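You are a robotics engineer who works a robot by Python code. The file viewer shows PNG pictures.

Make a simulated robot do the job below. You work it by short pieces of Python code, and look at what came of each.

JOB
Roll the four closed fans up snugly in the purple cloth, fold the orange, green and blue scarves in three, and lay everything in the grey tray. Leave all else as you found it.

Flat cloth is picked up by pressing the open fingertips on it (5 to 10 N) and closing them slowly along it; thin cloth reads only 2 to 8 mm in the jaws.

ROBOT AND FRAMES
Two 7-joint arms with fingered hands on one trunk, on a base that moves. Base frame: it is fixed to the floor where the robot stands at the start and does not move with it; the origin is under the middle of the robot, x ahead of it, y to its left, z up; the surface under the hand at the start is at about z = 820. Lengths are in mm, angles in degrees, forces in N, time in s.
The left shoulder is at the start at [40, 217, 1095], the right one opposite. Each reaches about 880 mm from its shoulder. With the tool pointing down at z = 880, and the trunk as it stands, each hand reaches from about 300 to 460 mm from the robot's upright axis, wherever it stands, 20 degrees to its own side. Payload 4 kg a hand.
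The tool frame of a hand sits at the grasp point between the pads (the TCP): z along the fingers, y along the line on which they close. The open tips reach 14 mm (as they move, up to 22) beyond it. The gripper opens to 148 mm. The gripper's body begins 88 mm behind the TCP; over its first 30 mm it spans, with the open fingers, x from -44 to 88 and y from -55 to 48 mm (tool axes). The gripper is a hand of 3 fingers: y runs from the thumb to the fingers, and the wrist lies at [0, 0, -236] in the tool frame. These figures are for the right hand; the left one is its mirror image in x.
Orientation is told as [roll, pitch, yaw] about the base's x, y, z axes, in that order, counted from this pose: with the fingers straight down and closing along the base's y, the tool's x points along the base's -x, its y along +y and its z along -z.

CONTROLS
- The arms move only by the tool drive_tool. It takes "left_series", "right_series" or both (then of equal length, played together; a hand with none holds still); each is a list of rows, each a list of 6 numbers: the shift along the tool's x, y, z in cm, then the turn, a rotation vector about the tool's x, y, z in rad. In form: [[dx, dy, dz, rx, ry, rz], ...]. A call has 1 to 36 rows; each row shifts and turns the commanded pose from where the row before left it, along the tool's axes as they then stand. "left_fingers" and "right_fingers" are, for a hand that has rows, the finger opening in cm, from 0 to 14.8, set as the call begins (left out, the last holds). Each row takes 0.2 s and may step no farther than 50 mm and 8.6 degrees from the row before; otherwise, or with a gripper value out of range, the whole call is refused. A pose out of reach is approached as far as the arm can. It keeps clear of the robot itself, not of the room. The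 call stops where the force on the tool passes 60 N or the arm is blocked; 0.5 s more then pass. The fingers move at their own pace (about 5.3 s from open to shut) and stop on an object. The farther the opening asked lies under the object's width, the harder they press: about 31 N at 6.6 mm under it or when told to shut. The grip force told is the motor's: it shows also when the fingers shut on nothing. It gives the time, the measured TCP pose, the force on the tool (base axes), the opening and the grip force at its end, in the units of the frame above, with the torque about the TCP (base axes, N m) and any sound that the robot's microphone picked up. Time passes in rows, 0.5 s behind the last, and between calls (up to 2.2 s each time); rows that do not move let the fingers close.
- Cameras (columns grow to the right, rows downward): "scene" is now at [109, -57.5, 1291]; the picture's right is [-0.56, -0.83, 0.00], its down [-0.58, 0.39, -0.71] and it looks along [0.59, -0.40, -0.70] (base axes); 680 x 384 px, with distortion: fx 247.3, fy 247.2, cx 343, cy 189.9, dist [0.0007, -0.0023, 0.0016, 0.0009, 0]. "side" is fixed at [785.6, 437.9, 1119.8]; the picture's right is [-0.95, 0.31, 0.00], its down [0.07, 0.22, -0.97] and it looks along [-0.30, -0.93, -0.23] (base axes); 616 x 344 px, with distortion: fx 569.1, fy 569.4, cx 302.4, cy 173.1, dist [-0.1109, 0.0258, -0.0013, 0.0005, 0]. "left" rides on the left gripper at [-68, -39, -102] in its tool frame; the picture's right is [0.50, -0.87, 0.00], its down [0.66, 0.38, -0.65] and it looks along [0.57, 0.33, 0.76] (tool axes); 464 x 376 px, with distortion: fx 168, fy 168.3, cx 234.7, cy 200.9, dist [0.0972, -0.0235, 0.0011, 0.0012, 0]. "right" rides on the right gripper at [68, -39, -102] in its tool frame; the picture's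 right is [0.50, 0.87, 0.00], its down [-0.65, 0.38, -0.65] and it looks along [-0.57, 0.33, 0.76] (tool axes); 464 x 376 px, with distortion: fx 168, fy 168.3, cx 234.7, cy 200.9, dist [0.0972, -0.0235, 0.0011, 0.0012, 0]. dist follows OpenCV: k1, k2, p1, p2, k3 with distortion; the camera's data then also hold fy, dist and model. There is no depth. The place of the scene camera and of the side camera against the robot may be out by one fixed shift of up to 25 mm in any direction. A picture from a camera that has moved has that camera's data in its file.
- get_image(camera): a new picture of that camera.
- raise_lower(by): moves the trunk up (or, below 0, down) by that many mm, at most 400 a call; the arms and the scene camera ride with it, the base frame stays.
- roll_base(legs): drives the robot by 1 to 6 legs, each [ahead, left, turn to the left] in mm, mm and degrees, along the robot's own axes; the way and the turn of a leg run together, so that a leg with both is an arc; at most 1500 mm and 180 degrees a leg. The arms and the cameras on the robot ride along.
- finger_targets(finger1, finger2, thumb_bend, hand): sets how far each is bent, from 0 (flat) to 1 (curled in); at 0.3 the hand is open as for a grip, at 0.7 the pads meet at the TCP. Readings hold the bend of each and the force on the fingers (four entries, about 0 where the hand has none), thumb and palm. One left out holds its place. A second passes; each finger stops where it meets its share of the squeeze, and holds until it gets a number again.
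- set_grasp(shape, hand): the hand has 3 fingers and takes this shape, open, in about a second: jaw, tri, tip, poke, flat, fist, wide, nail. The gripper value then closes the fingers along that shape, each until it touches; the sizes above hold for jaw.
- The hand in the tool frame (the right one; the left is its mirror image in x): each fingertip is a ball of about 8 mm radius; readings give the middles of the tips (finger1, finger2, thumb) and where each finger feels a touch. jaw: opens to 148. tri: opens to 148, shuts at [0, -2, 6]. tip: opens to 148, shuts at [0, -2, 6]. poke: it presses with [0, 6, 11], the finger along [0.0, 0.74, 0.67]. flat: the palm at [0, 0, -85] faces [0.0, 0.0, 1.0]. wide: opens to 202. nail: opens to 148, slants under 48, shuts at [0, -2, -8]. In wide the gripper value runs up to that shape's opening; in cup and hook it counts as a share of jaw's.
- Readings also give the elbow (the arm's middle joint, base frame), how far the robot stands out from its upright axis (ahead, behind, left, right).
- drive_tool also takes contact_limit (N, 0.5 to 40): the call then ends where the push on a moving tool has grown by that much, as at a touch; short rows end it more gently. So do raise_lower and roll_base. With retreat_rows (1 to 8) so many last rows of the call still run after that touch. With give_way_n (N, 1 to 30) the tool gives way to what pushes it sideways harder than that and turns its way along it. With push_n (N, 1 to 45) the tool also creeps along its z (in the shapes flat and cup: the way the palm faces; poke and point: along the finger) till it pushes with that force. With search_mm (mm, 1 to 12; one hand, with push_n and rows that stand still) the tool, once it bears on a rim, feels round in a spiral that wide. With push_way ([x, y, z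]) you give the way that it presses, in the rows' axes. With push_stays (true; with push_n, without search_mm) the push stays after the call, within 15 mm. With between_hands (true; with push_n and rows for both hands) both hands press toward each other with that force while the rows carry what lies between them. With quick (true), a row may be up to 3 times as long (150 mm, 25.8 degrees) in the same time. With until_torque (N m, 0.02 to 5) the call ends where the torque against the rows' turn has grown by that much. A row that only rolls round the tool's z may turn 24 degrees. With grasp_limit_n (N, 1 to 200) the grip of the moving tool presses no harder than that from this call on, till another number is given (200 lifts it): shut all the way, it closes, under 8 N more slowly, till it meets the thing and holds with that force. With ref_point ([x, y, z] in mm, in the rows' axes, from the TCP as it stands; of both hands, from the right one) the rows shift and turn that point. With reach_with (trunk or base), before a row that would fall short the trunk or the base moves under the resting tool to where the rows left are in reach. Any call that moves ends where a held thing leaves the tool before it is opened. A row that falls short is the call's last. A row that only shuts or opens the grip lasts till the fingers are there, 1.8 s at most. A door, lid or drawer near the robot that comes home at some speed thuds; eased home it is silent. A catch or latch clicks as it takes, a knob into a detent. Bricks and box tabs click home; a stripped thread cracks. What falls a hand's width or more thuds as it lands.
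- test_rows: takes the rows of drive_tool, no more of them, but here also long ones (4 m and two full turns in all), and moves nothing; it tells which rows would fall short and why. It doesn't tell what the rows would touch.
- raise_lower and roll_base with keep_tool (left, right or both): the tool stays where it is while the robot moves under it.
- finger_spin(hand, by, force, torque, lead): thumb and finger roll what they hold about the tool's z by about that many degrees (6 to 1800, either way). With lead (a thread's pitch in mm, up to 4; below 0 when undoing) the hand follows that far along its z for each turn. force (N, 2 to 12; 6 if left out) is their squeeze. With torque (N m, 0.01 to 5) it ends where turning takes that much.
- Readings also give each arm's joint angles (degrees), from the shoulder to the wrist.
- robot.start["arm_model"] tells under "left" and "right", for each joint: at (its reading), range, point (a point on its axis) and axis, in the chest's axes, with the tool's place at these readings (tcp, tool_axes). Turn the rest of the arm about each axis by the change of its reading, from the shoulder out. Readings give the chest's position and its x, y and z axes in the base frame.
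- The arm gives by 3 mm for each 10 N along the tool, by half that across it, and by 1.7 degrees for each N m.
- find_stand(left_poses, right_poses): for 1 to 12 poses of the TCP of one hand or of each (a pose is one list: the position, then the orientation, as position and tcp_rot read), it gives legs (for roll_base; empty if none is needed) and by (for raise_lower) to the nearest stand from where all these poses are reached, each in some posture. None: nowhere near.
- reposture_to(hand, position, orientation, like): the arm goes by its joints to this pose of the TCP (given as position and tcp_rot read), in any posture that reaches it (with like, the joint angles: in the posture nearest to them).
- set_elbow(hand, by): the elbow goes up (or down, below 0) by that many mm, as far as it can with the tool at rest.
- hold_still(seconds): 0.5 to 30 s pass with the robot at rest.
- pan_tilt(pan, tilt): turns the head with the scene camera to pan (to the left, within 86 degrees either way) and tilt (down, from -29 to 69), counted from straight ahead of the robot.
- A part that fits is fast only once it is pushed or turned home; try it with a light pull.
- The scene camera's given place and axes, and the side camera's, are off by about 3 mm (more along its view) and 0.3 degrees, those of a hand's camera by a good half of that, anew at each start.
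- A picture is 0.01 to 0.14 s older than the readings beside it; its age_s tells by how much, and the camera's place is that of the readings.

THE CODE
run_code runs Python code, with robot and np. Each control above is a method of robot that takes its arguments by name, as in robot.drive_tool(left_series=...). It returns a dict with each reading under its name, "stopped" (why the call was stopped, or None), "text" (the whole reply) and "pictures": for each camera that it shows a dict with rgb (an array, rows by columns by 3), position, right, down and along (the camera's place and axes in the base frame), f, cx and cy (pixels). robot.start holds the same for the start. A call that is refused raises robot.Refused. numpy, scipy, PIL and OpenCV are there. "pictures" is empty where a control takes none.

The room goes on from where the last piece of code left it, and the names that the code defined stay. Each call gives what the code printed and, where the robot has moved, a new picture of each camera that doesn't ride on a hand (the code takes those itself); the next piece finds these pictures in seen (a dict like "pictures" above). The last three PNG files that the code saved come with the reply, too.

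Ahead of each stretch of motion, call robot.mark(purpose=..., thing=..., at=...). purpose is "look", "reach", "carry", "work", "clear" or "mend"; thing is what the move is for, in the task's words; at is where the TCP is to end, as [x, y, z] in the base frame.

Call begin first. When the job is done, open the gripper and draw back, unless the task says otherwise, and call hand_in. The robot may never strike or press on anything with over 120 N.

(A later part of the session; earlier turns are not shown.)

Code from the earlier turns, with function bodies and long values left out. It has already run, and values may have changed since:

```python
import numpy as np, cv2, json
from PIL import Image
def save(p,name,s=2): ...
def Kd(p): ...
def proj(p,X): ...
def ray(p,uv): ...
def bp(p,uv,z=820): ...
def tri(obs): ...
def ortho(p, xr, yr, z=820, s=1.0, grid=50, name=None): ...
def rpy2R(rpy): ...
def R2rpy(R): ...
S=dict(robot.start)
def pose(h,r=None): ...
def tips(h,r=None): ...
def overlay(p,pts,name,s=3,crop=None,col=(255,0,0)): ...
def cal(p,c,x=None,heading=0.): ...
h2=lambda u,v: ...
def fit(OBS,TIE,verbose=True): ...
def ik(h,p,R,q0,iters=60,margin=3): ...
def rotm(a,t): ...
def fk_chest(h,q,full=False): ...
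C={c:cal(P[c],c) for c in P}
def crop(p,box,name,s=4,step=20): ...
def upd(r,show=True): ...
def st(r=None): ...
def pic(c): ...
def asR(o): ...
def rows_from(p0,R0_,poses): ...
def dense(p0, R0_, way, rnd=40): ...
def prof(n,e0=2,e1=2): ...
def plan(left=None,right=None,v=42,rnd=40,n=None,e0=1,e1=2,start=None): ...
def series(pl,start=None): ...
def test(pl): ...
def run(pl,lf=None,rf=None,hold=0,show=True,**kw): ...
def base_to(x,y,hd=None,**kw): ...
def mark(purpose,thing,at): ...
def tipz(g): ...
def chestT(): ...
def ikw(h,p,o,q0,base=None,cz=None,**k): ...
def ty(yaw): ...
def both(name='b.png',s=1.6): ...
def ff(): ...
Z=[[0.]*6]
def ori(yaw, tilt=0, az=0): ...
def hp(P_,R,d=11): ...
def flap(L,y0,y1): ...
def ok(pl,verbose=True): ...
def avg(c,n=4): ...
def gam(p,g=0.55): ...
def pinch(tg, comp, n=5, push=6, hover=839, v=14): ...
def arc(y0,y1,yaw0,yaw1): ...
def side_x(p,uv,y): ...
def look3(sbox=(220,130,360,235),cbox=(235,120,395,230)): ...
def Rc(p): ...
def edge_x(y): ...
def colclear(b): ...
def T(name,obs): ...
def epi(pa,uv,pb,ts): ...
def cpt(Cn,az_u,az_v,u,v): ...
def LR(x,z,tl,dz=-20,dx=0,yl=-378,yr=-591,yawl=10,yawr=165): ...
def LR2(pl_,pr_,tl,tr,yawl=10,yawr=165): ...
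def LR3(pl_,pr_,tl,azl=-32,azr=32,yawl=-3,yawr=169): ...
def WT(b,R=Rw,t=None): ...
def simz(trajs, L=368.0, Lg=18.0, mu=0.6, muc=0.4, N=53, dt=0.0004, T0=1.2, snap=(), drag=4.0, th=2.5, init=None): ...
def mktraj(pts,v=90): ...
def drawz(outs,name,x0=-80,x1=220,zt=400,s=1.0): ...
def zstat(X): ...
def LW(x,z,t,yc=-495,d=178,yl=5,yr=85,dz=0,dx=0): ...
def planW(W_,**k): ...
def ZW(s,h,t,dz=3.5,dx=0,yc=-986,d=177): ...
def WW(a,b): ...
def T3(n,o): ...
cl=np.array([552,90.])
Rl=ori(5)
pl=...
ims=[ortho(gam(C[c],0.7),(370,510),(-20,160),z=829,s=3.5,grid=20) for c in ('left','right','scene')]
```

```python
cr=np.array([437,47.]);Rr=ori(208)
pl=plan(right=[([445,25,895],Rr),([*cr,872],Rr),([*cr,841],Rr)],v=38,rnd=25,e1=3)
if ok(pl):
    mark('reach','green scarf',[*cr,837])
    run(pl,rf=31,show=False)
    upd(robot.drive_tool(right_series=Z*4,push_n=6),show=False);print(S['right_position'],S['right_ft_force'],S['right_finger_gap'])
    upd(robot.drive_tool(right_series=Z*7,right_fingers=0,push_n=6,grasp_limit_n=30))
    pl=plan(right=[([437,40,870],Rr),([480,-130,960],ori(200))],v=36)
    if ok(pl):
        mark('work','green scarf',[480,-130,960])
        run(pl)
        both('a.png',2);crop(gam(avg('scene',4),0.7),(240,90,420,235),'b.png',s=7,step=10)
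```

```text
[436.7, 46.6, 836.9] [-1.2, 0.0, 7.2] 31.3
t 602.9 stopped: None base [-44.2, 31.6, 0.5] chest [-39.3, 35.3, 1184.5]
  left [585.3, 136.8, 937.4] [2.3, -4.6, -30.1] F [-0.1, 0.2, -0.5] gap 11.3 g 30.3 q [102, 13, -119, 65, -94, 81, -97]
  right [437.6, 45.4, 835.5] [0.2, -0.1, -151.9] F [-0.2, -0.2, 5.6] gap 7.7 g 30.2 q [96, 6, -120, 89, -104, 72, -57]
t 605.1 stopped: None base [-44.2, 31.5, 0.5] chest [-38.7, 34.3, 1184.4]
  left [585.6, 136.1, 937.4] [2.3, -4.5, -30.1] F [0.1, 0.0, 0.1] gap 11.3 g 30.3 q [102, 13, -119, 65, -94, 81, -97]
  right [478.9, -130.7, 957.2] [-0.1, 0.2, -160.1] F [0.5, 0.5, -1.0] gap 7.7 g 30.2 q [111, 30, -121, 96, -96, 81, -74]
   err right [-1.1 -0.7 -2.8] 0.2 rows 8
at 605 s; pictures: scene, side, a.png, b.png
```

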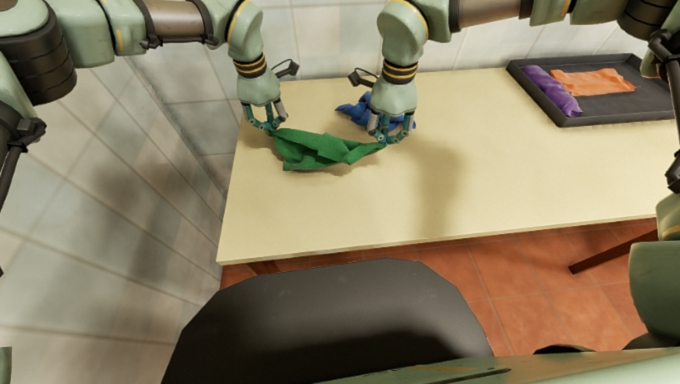

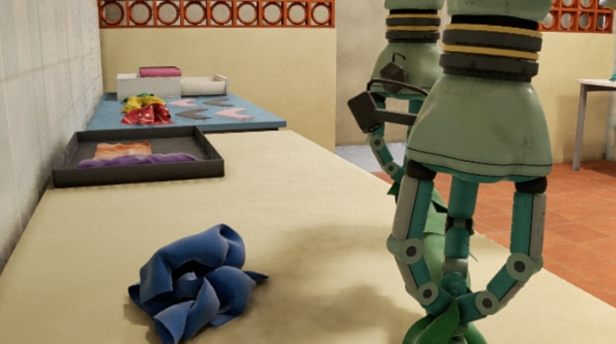

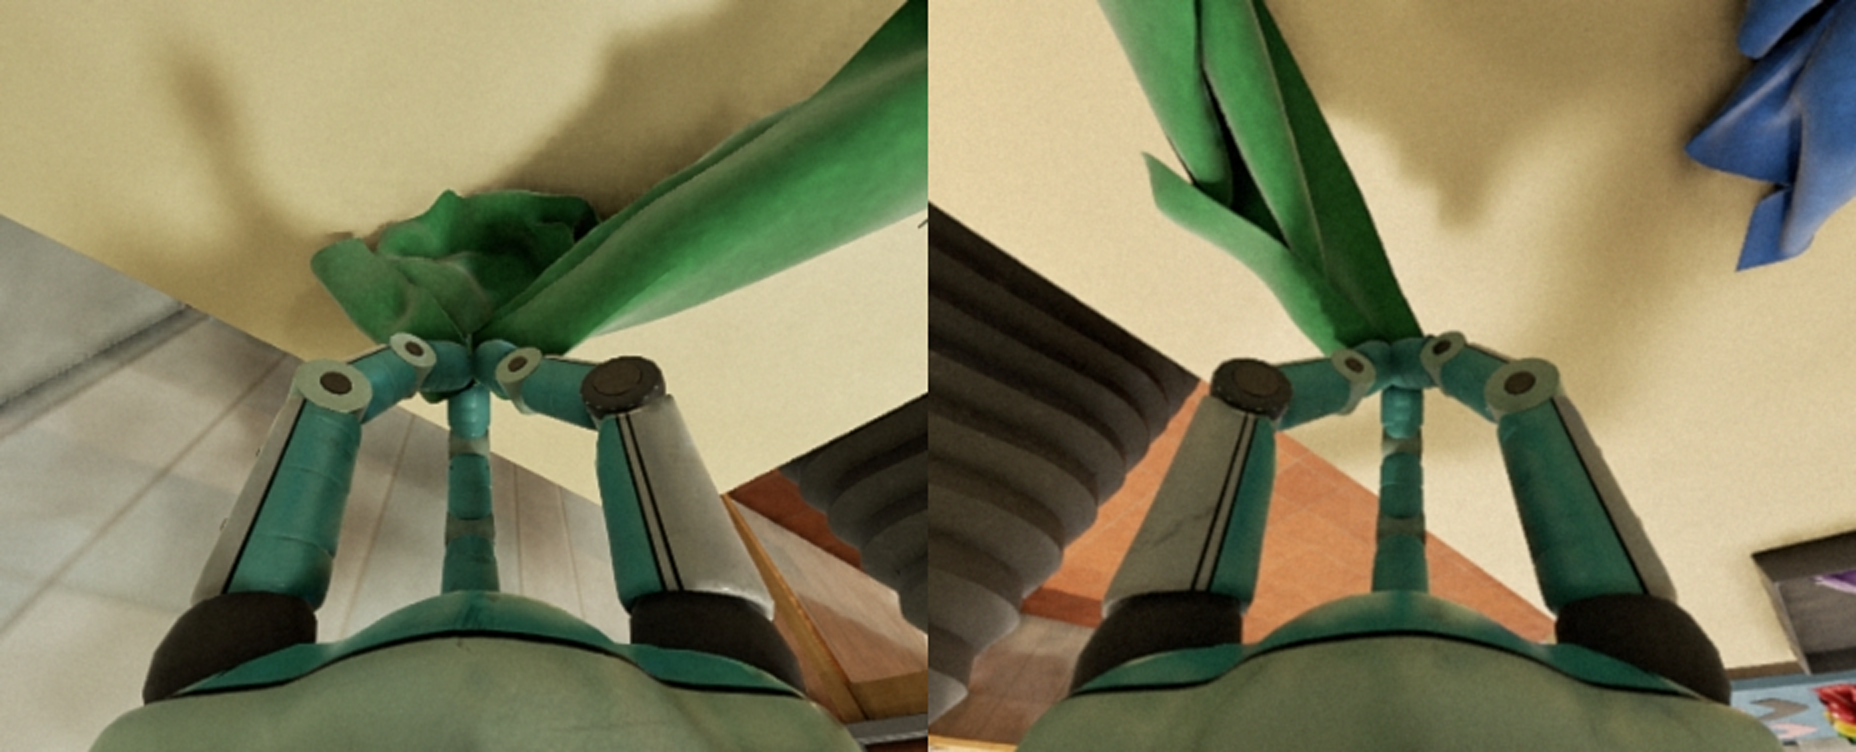

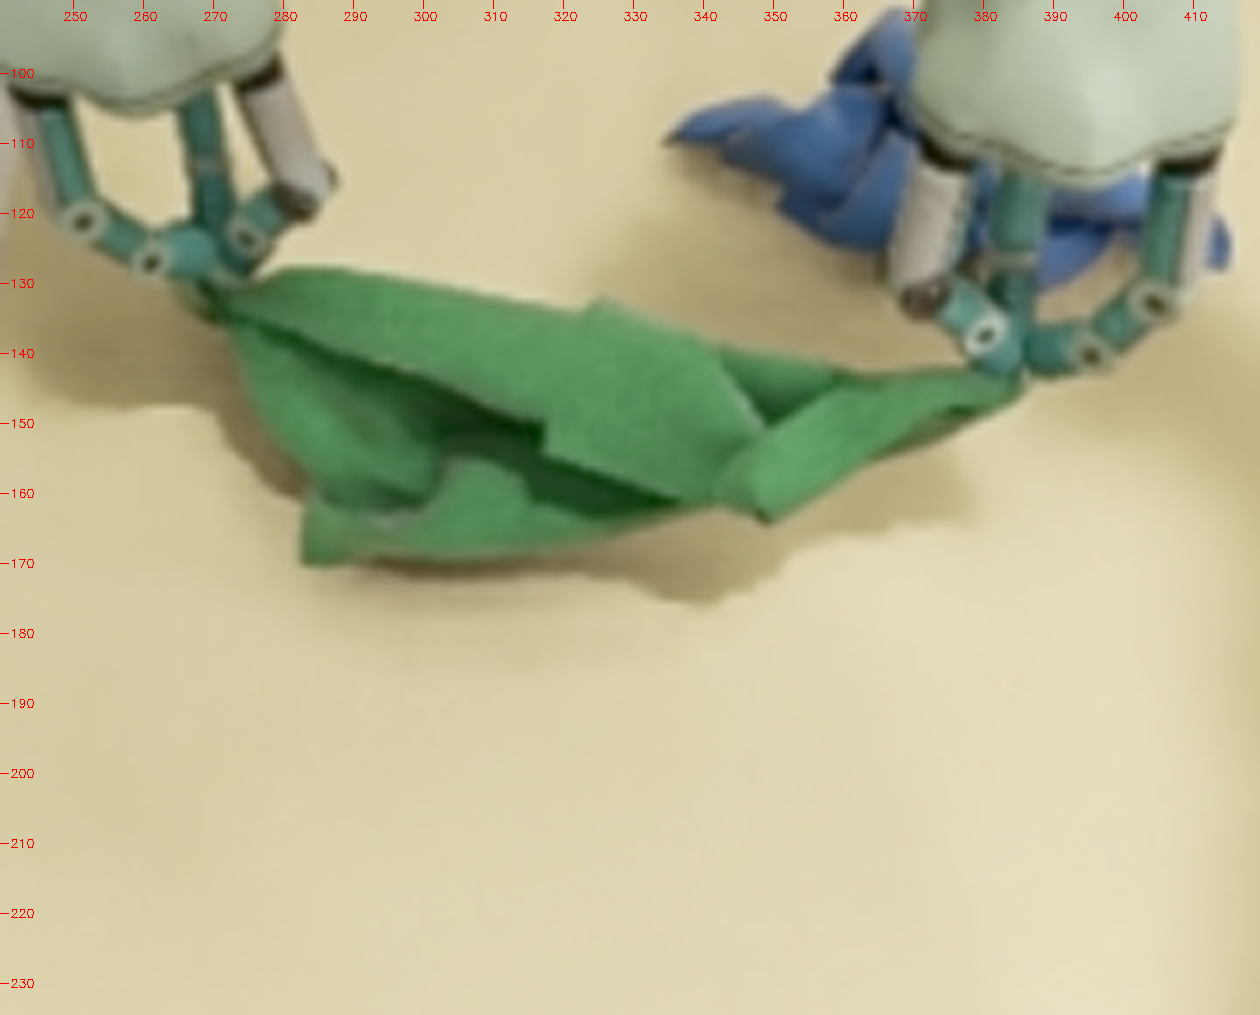

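```python
pl=plan(left=[([565,120,1030],ori(-35,10,0)),([560,110,1120],ori(-40,15,0))],right=[([520,-175,1040],ori(205,8,0)),([555,-195,1120],ori(210,15,0))],v=32)
if ok(pl):
    mark('work','green scarf',[560,110,1120])
    run(pl,hold=2)
    both('a.png',2);crop(gam(avg('scene',4),0.7),(220,30,460,200),'b.png',s=6,step=10)
```

```text
t 608.5 stopped: None base [-44.2, 31.5, 0.5] chest [-39.1, 34.0, 1184.4]
  left [560.0, 110.4, 1120.0] [9.7, -11.3, -41.0] F [0.1, -0.6, -0.7] gap 11.3 g 30.0 q [122, 14, -116, 77, -94, 88, -101]
  right [555.1, -193.9, 1120.3] [7.9, 13.0, -149.1] F [0.7, 1.3, -0.6] gap 7.7 g 30.1 q [126, 34, -120, 85, -96, 88, -101]
   err left [0.  0.4 0. ] 0.2 rows 10
   err right [0.1 1.1 0.3] 0.3 rows 10
at 610 s; pictures: scene, side, a.png, b.png
```

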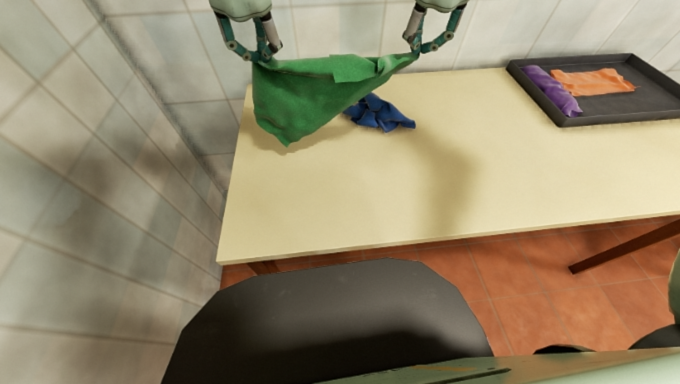

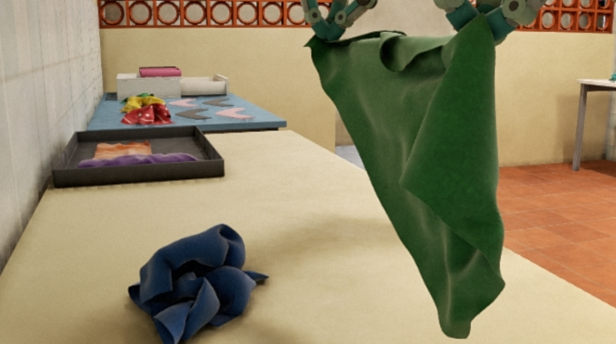

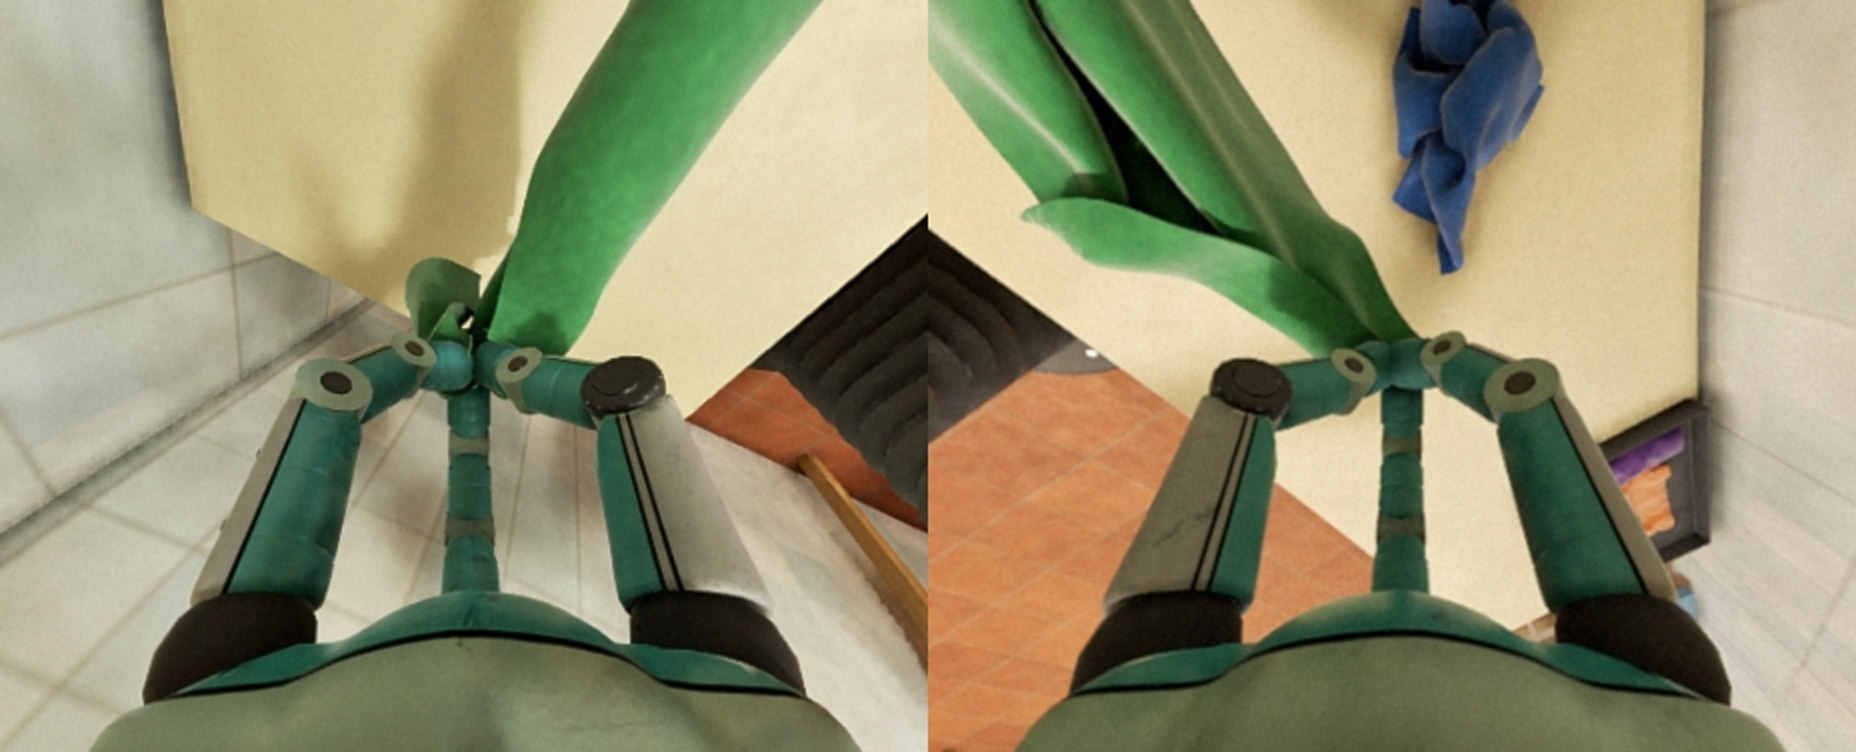

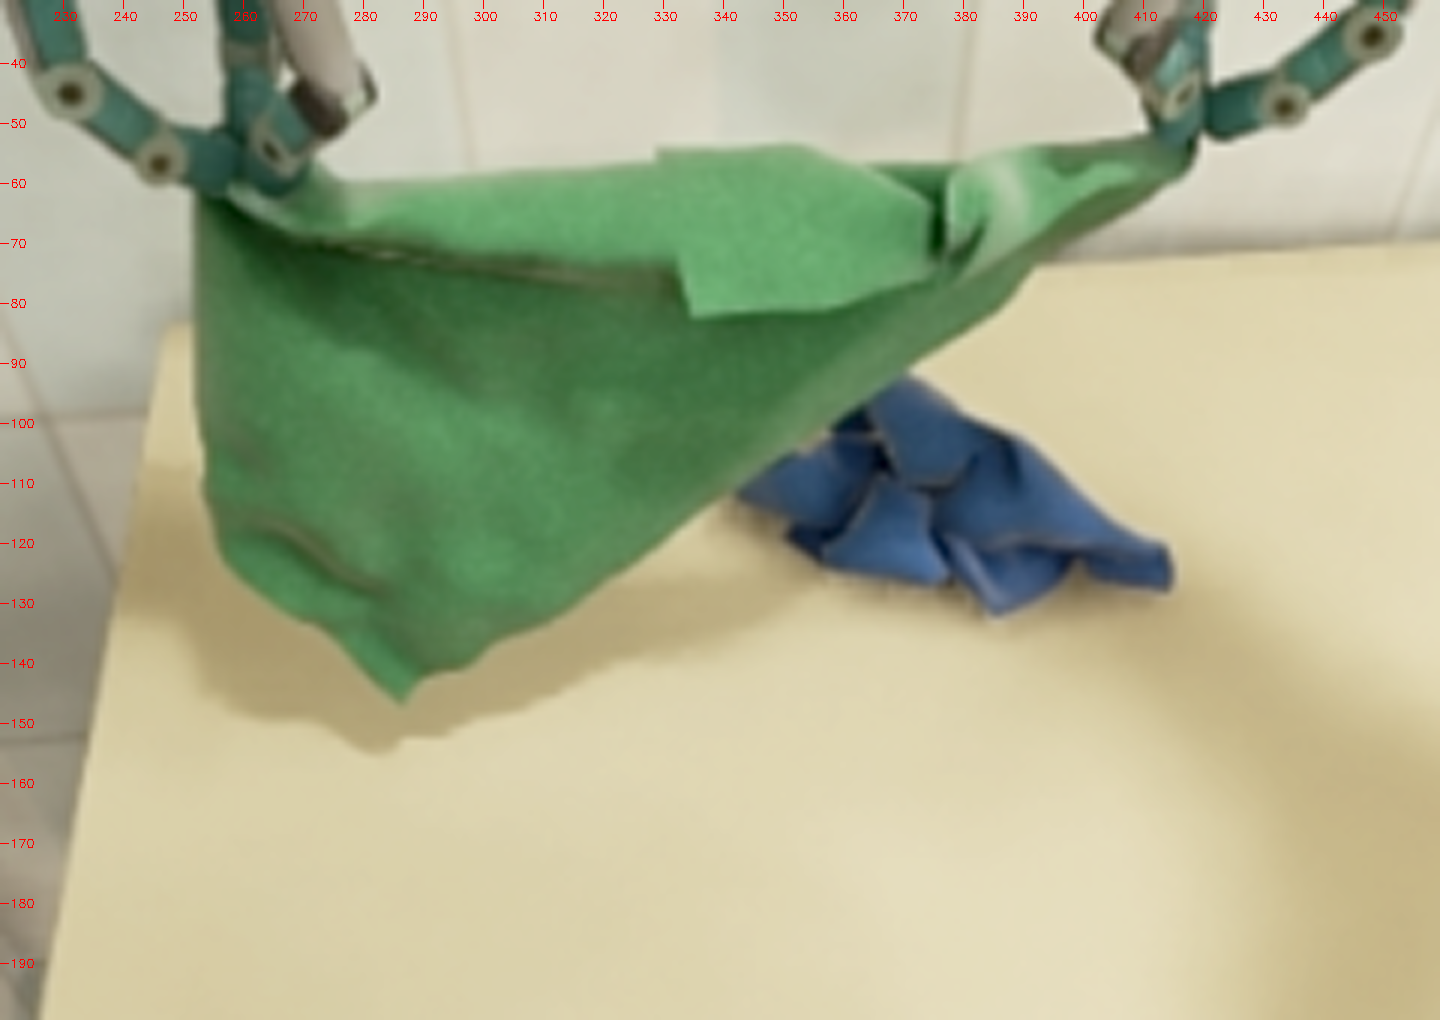

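```python
crop(gam(avg('side',10),0.5),(290,0,540,344),'c.png',s=4,step=20)
crop(gam(avg('right',8),0.6),(0,0,290,220),'a.png',s=5,step=20)
crop(gam(avg('scene',12),0.8),(300,35,440,105),'b.png',s=11,step=10)
```

```text
at 610 s; pictures: c.png, a.png, b.png
```

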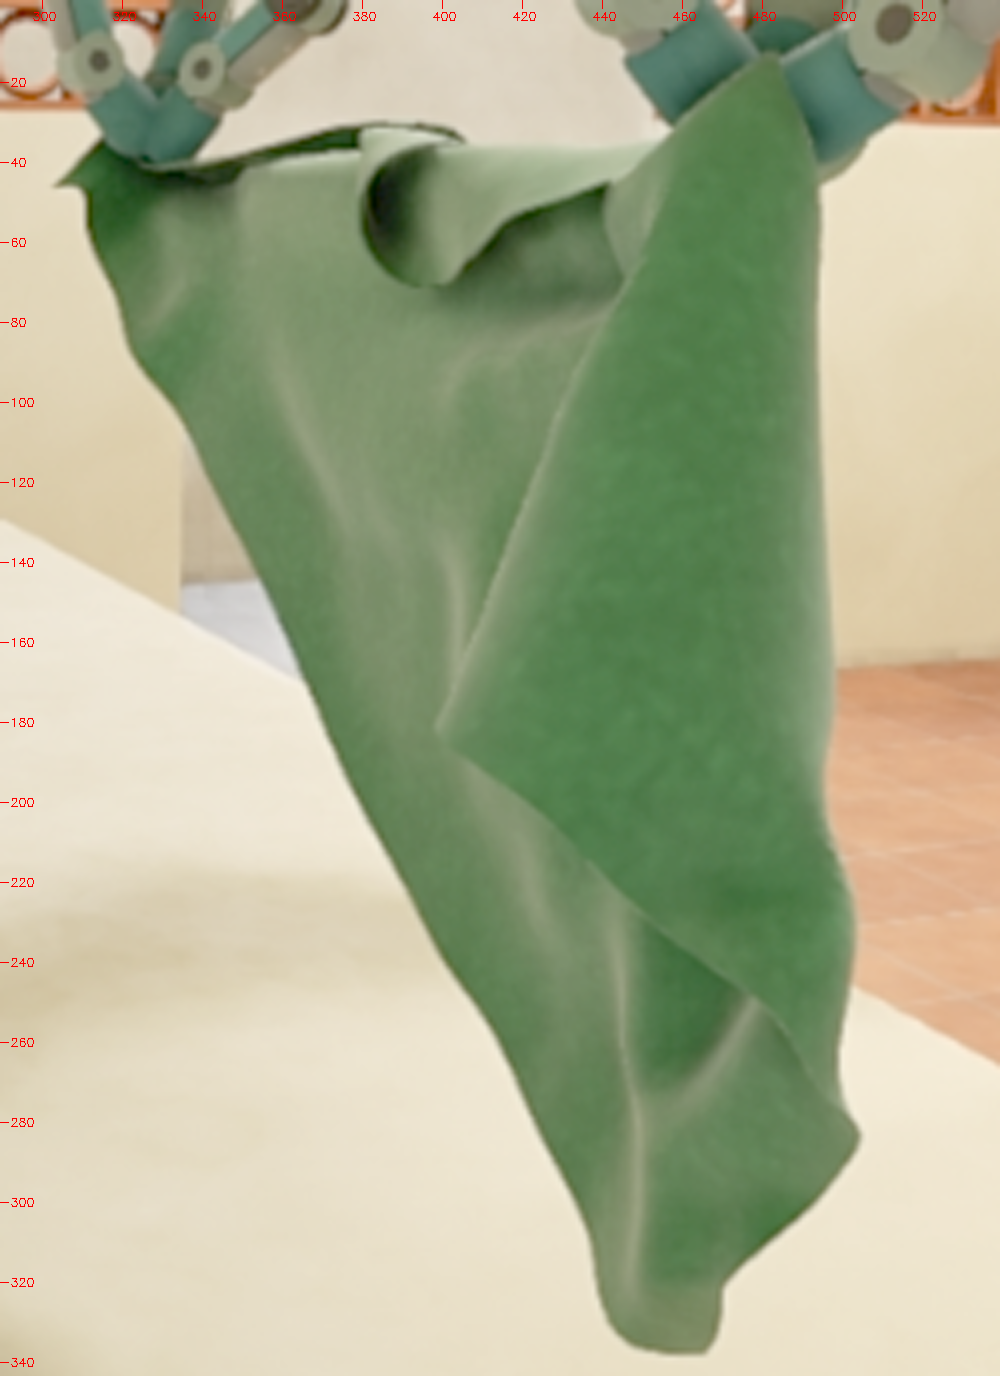

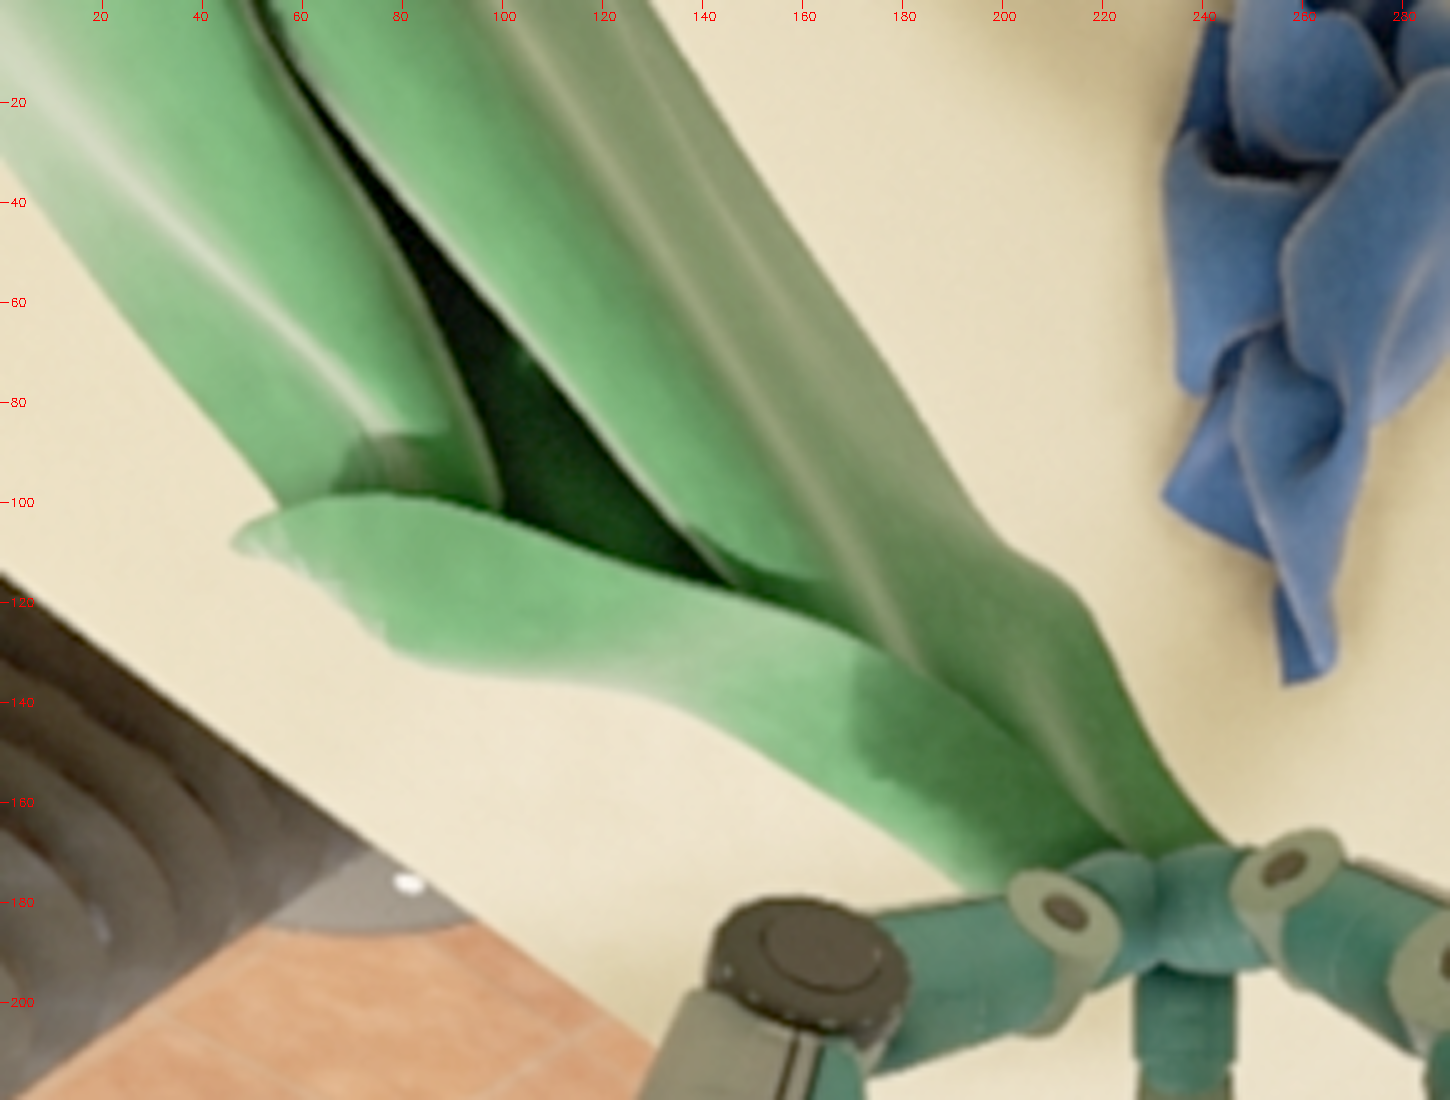

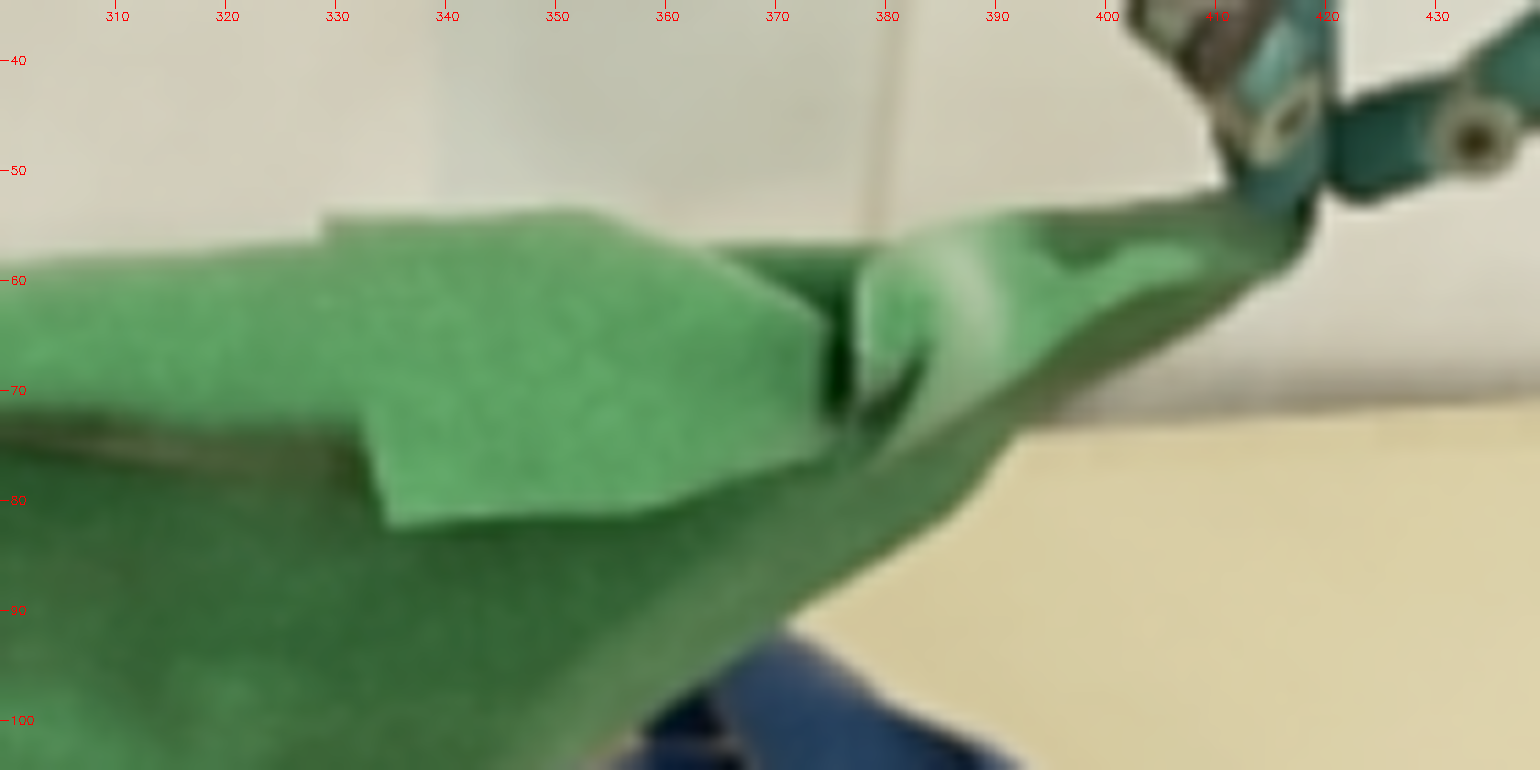

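```python
for n,o in dict(Q=[(C['scene'],[335,82.3])],).items(): pass
print(T3('F',[(C['side'],[398,181]),(C['left'],[479/2,275/2])]))
print(T3('B',[(C['side'],[466,337]),(C['scene'],[286.3,146.5])]))
pl=plan(left=[([410,110,1088],ori(-35,5,0)),([565,75,858],ori(-30,0,0))],right=[([415,-190,1115],ori(205,0,0)),([545,-105,1092],ori(205,0,0))],v=30,rnd=40,e1=3)
d=[np.linalg.norm(a[0]-b[0]) for a,b in zip(pl['left'],pl['right'])];print(np.round(d))
if ok(pl):
    mark('work','green scarf',[565,75,858])
    run(pl,hold=1)
    both('a.png',2);crop(gam(avg('scene',4),0.7),(220,30,460,240),'b.png',s=5,step=10);crop(gam(avg('side',4),0.5),(270,0,616,344),'c.png',s=3,step=20)
```

```text
F [ 595.  102. 1012.] [15.5, 15.5]
[ 595.2316117   101.85503924 1011.60518585]
B [552. 108. 887.] [0.5, 0.5]
[551.6671997  107.50194881 887.37266521]
[304. 304. 303. 304. 304. 302. 299. 295. 291. 286. 283. 282. 283. 286.
 290. 294. 296.]
t 613.8 stopped: None base [-44.2, 31.5, 0.5] chest [-38.4, 34.3, 1184.4]
  left [565.5, 75.4, 858.2] [0.0, 0.1, -30.0] F [-0.2, 0.0, 0.6] gap 11.3 g 29.4 q [93, 3, -119, 55, -94, 81, -96]
  right [544.7, -104.9, 1091.8] [-0.3, -0.1, -154.9] F [-0.3, -0.4, -0.8] gap 7.7 g 29.9 q [120, 18, -121, 69, -87, 100, -105]
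   err left [0.5 0.4 0.2] 0.1 rows 18
   err right [-0.3  0.1 -0.2] 0.3 rows 18
at 614 s; pictures: scene, side, a.png, b.png, c.png
```

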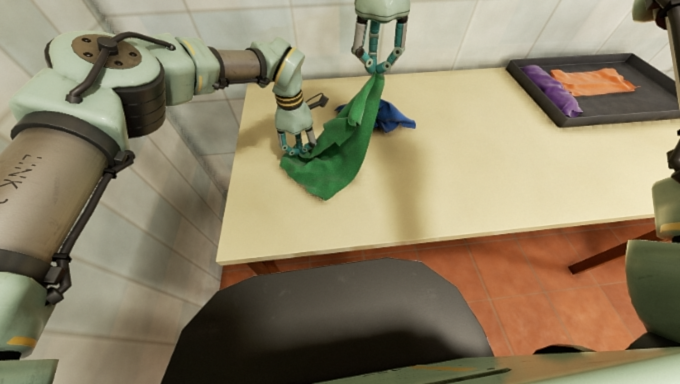

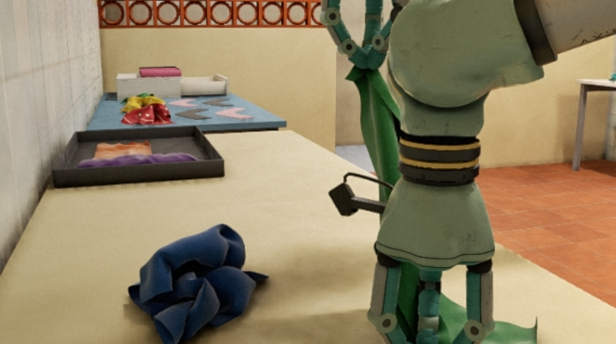

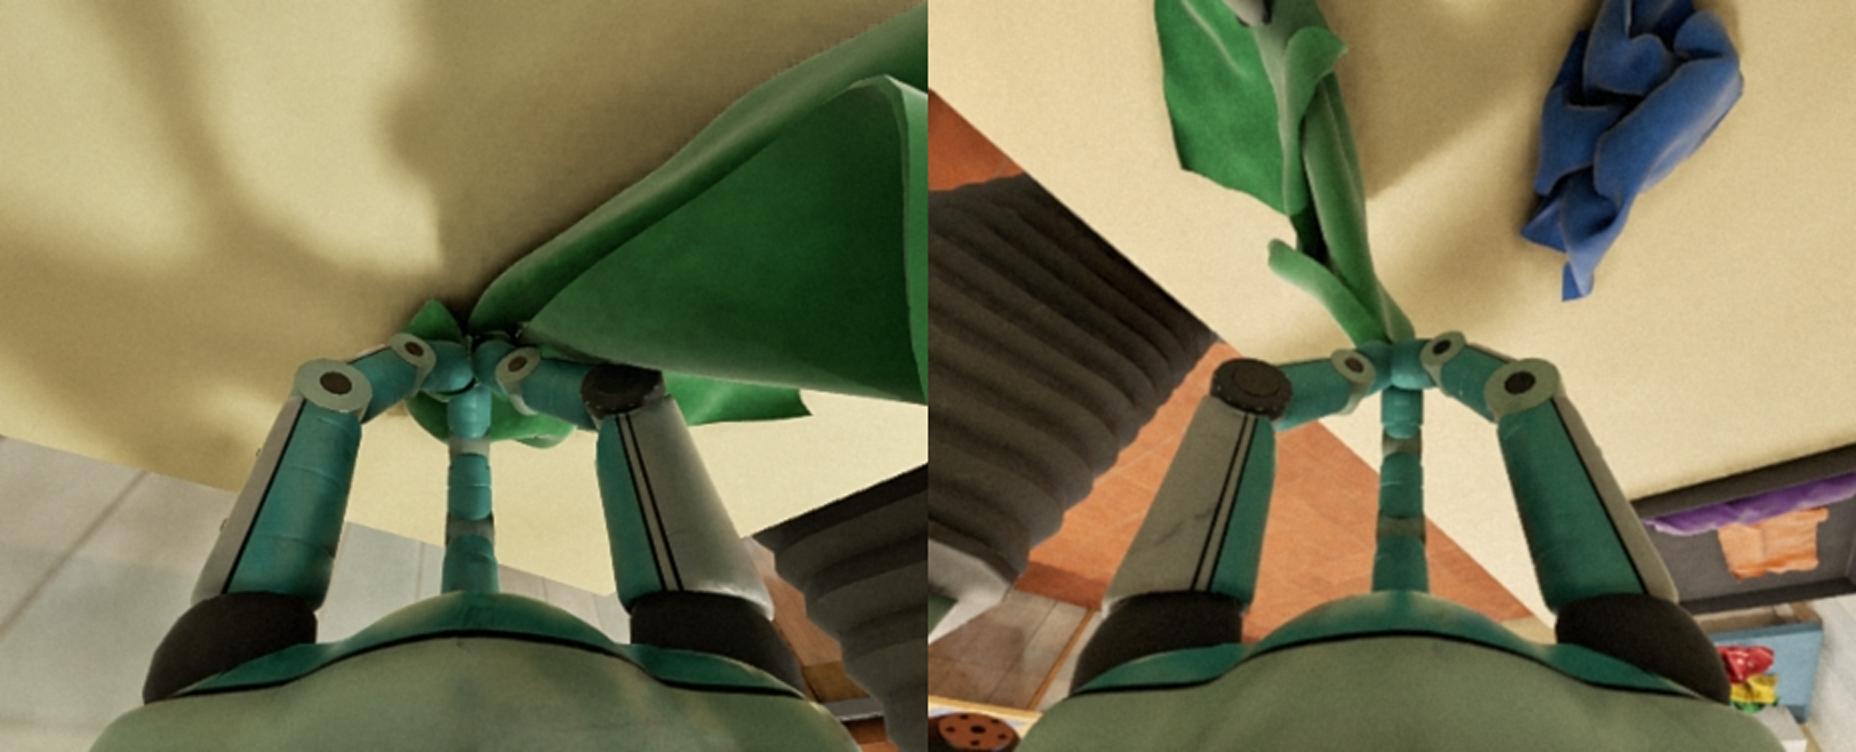

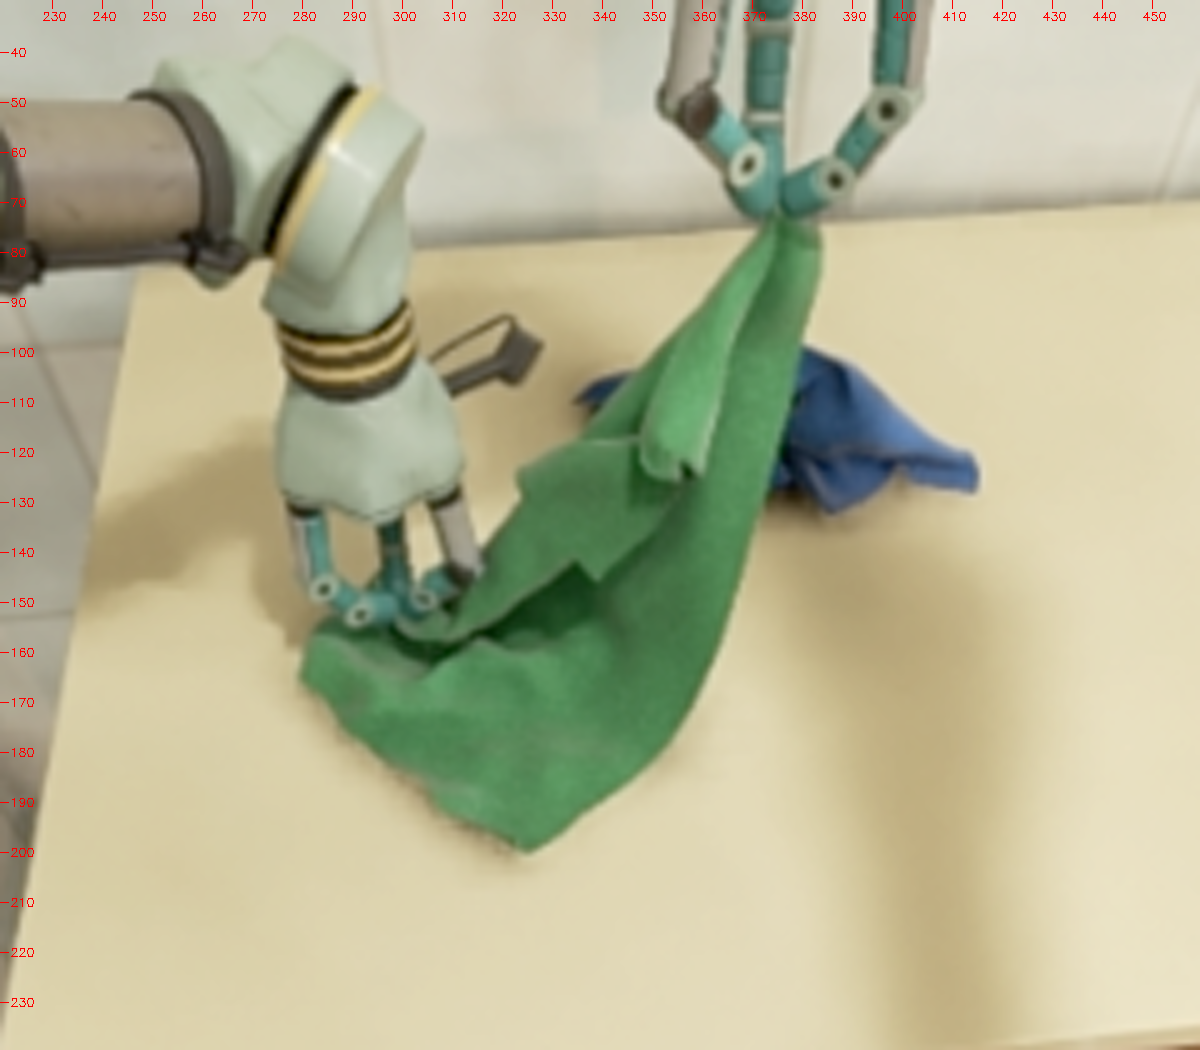

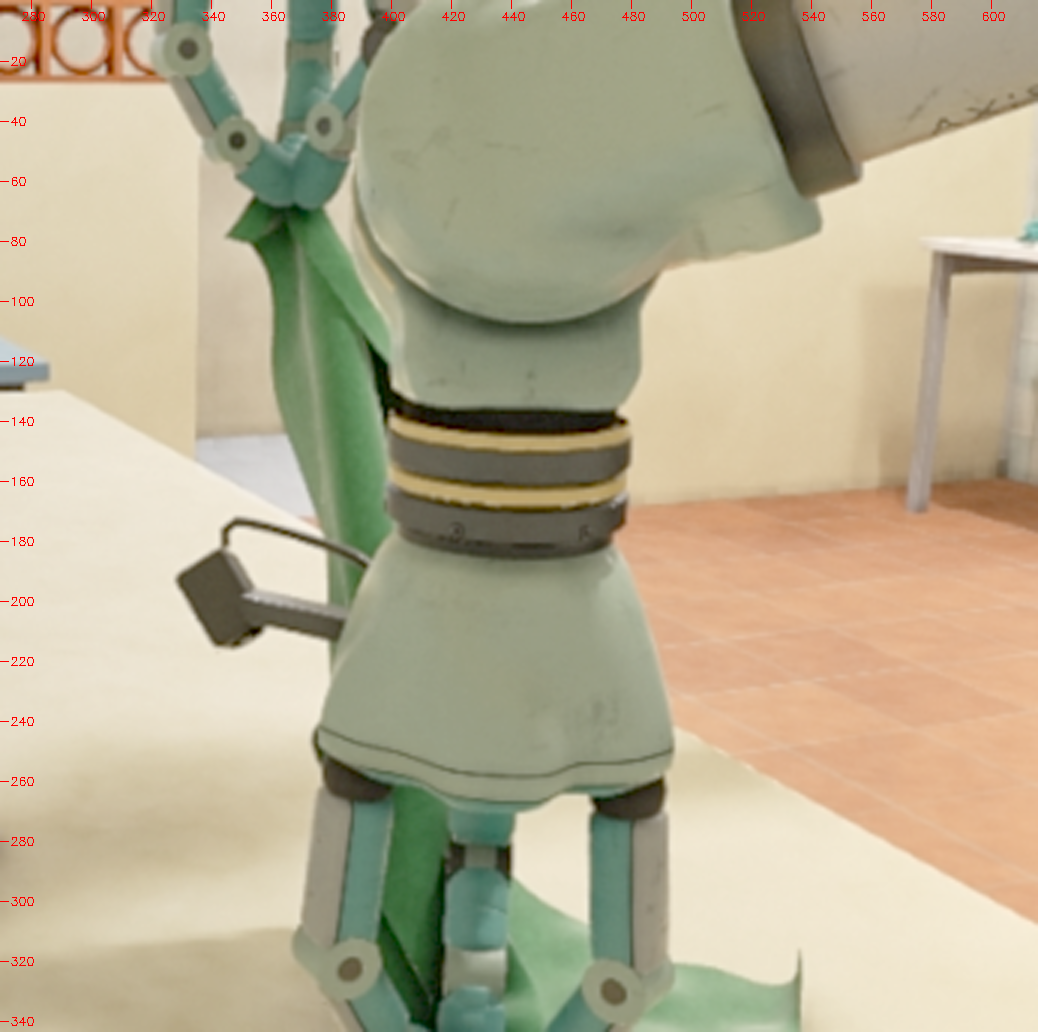

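```python
Bc=T3('B',[(C['scene'],[325,200.3]),(C['left'],[812/2,415/2]),(C['side'],[536,316])])
pL,RL=pose('left')
pl=plan(left=[(pL+[0,2,3],RL),(pL+[-5,12,45],RL),([450,65,925],ori(25)),([425,35,900],ori(35))],v=30,rnd=25,e0=4)
if ok(pl):
    mark('reach','green scarf',[455,20,837])
    run(pl,lf=38)
    both('a.png',2);crop(gam(avg('scene',4),0.7),(240,50,420,240),'b.png',s=5,step=10)
    ortho(gam(avg('left',3),0.7),(380,560),(-90,130),z=824,s=4,grid=20,name='c.png')
```

```text
B [407.  24. 837.] [1.8, 2.5, 1.9]
t 617.7 stopped: None base [-44.2, 31.5, 0.5] chest [-38.8, 34.2, 1184.8]
  left [424.5, 35.4, 899.4] [0.0, 0.0, 35.0] F [0.2, 0.9, 0.0] gap 38.5 g 0.1 q [102, 9, -116, 96, -102, 78, 5]
  right [544.7, -104.8, 1091.8] [-0.3, -0.1, -154.9] F [-0.1, -0.4, -0.4] gap 7.7 g 30.0 q [120, 18, -121, 69, -87, 100, -105]
   err left [-0.5  0.4 -0.6] 0.0 rows 17
at 618 s; pictures: scene, side, a.png, b.png, c.png
```

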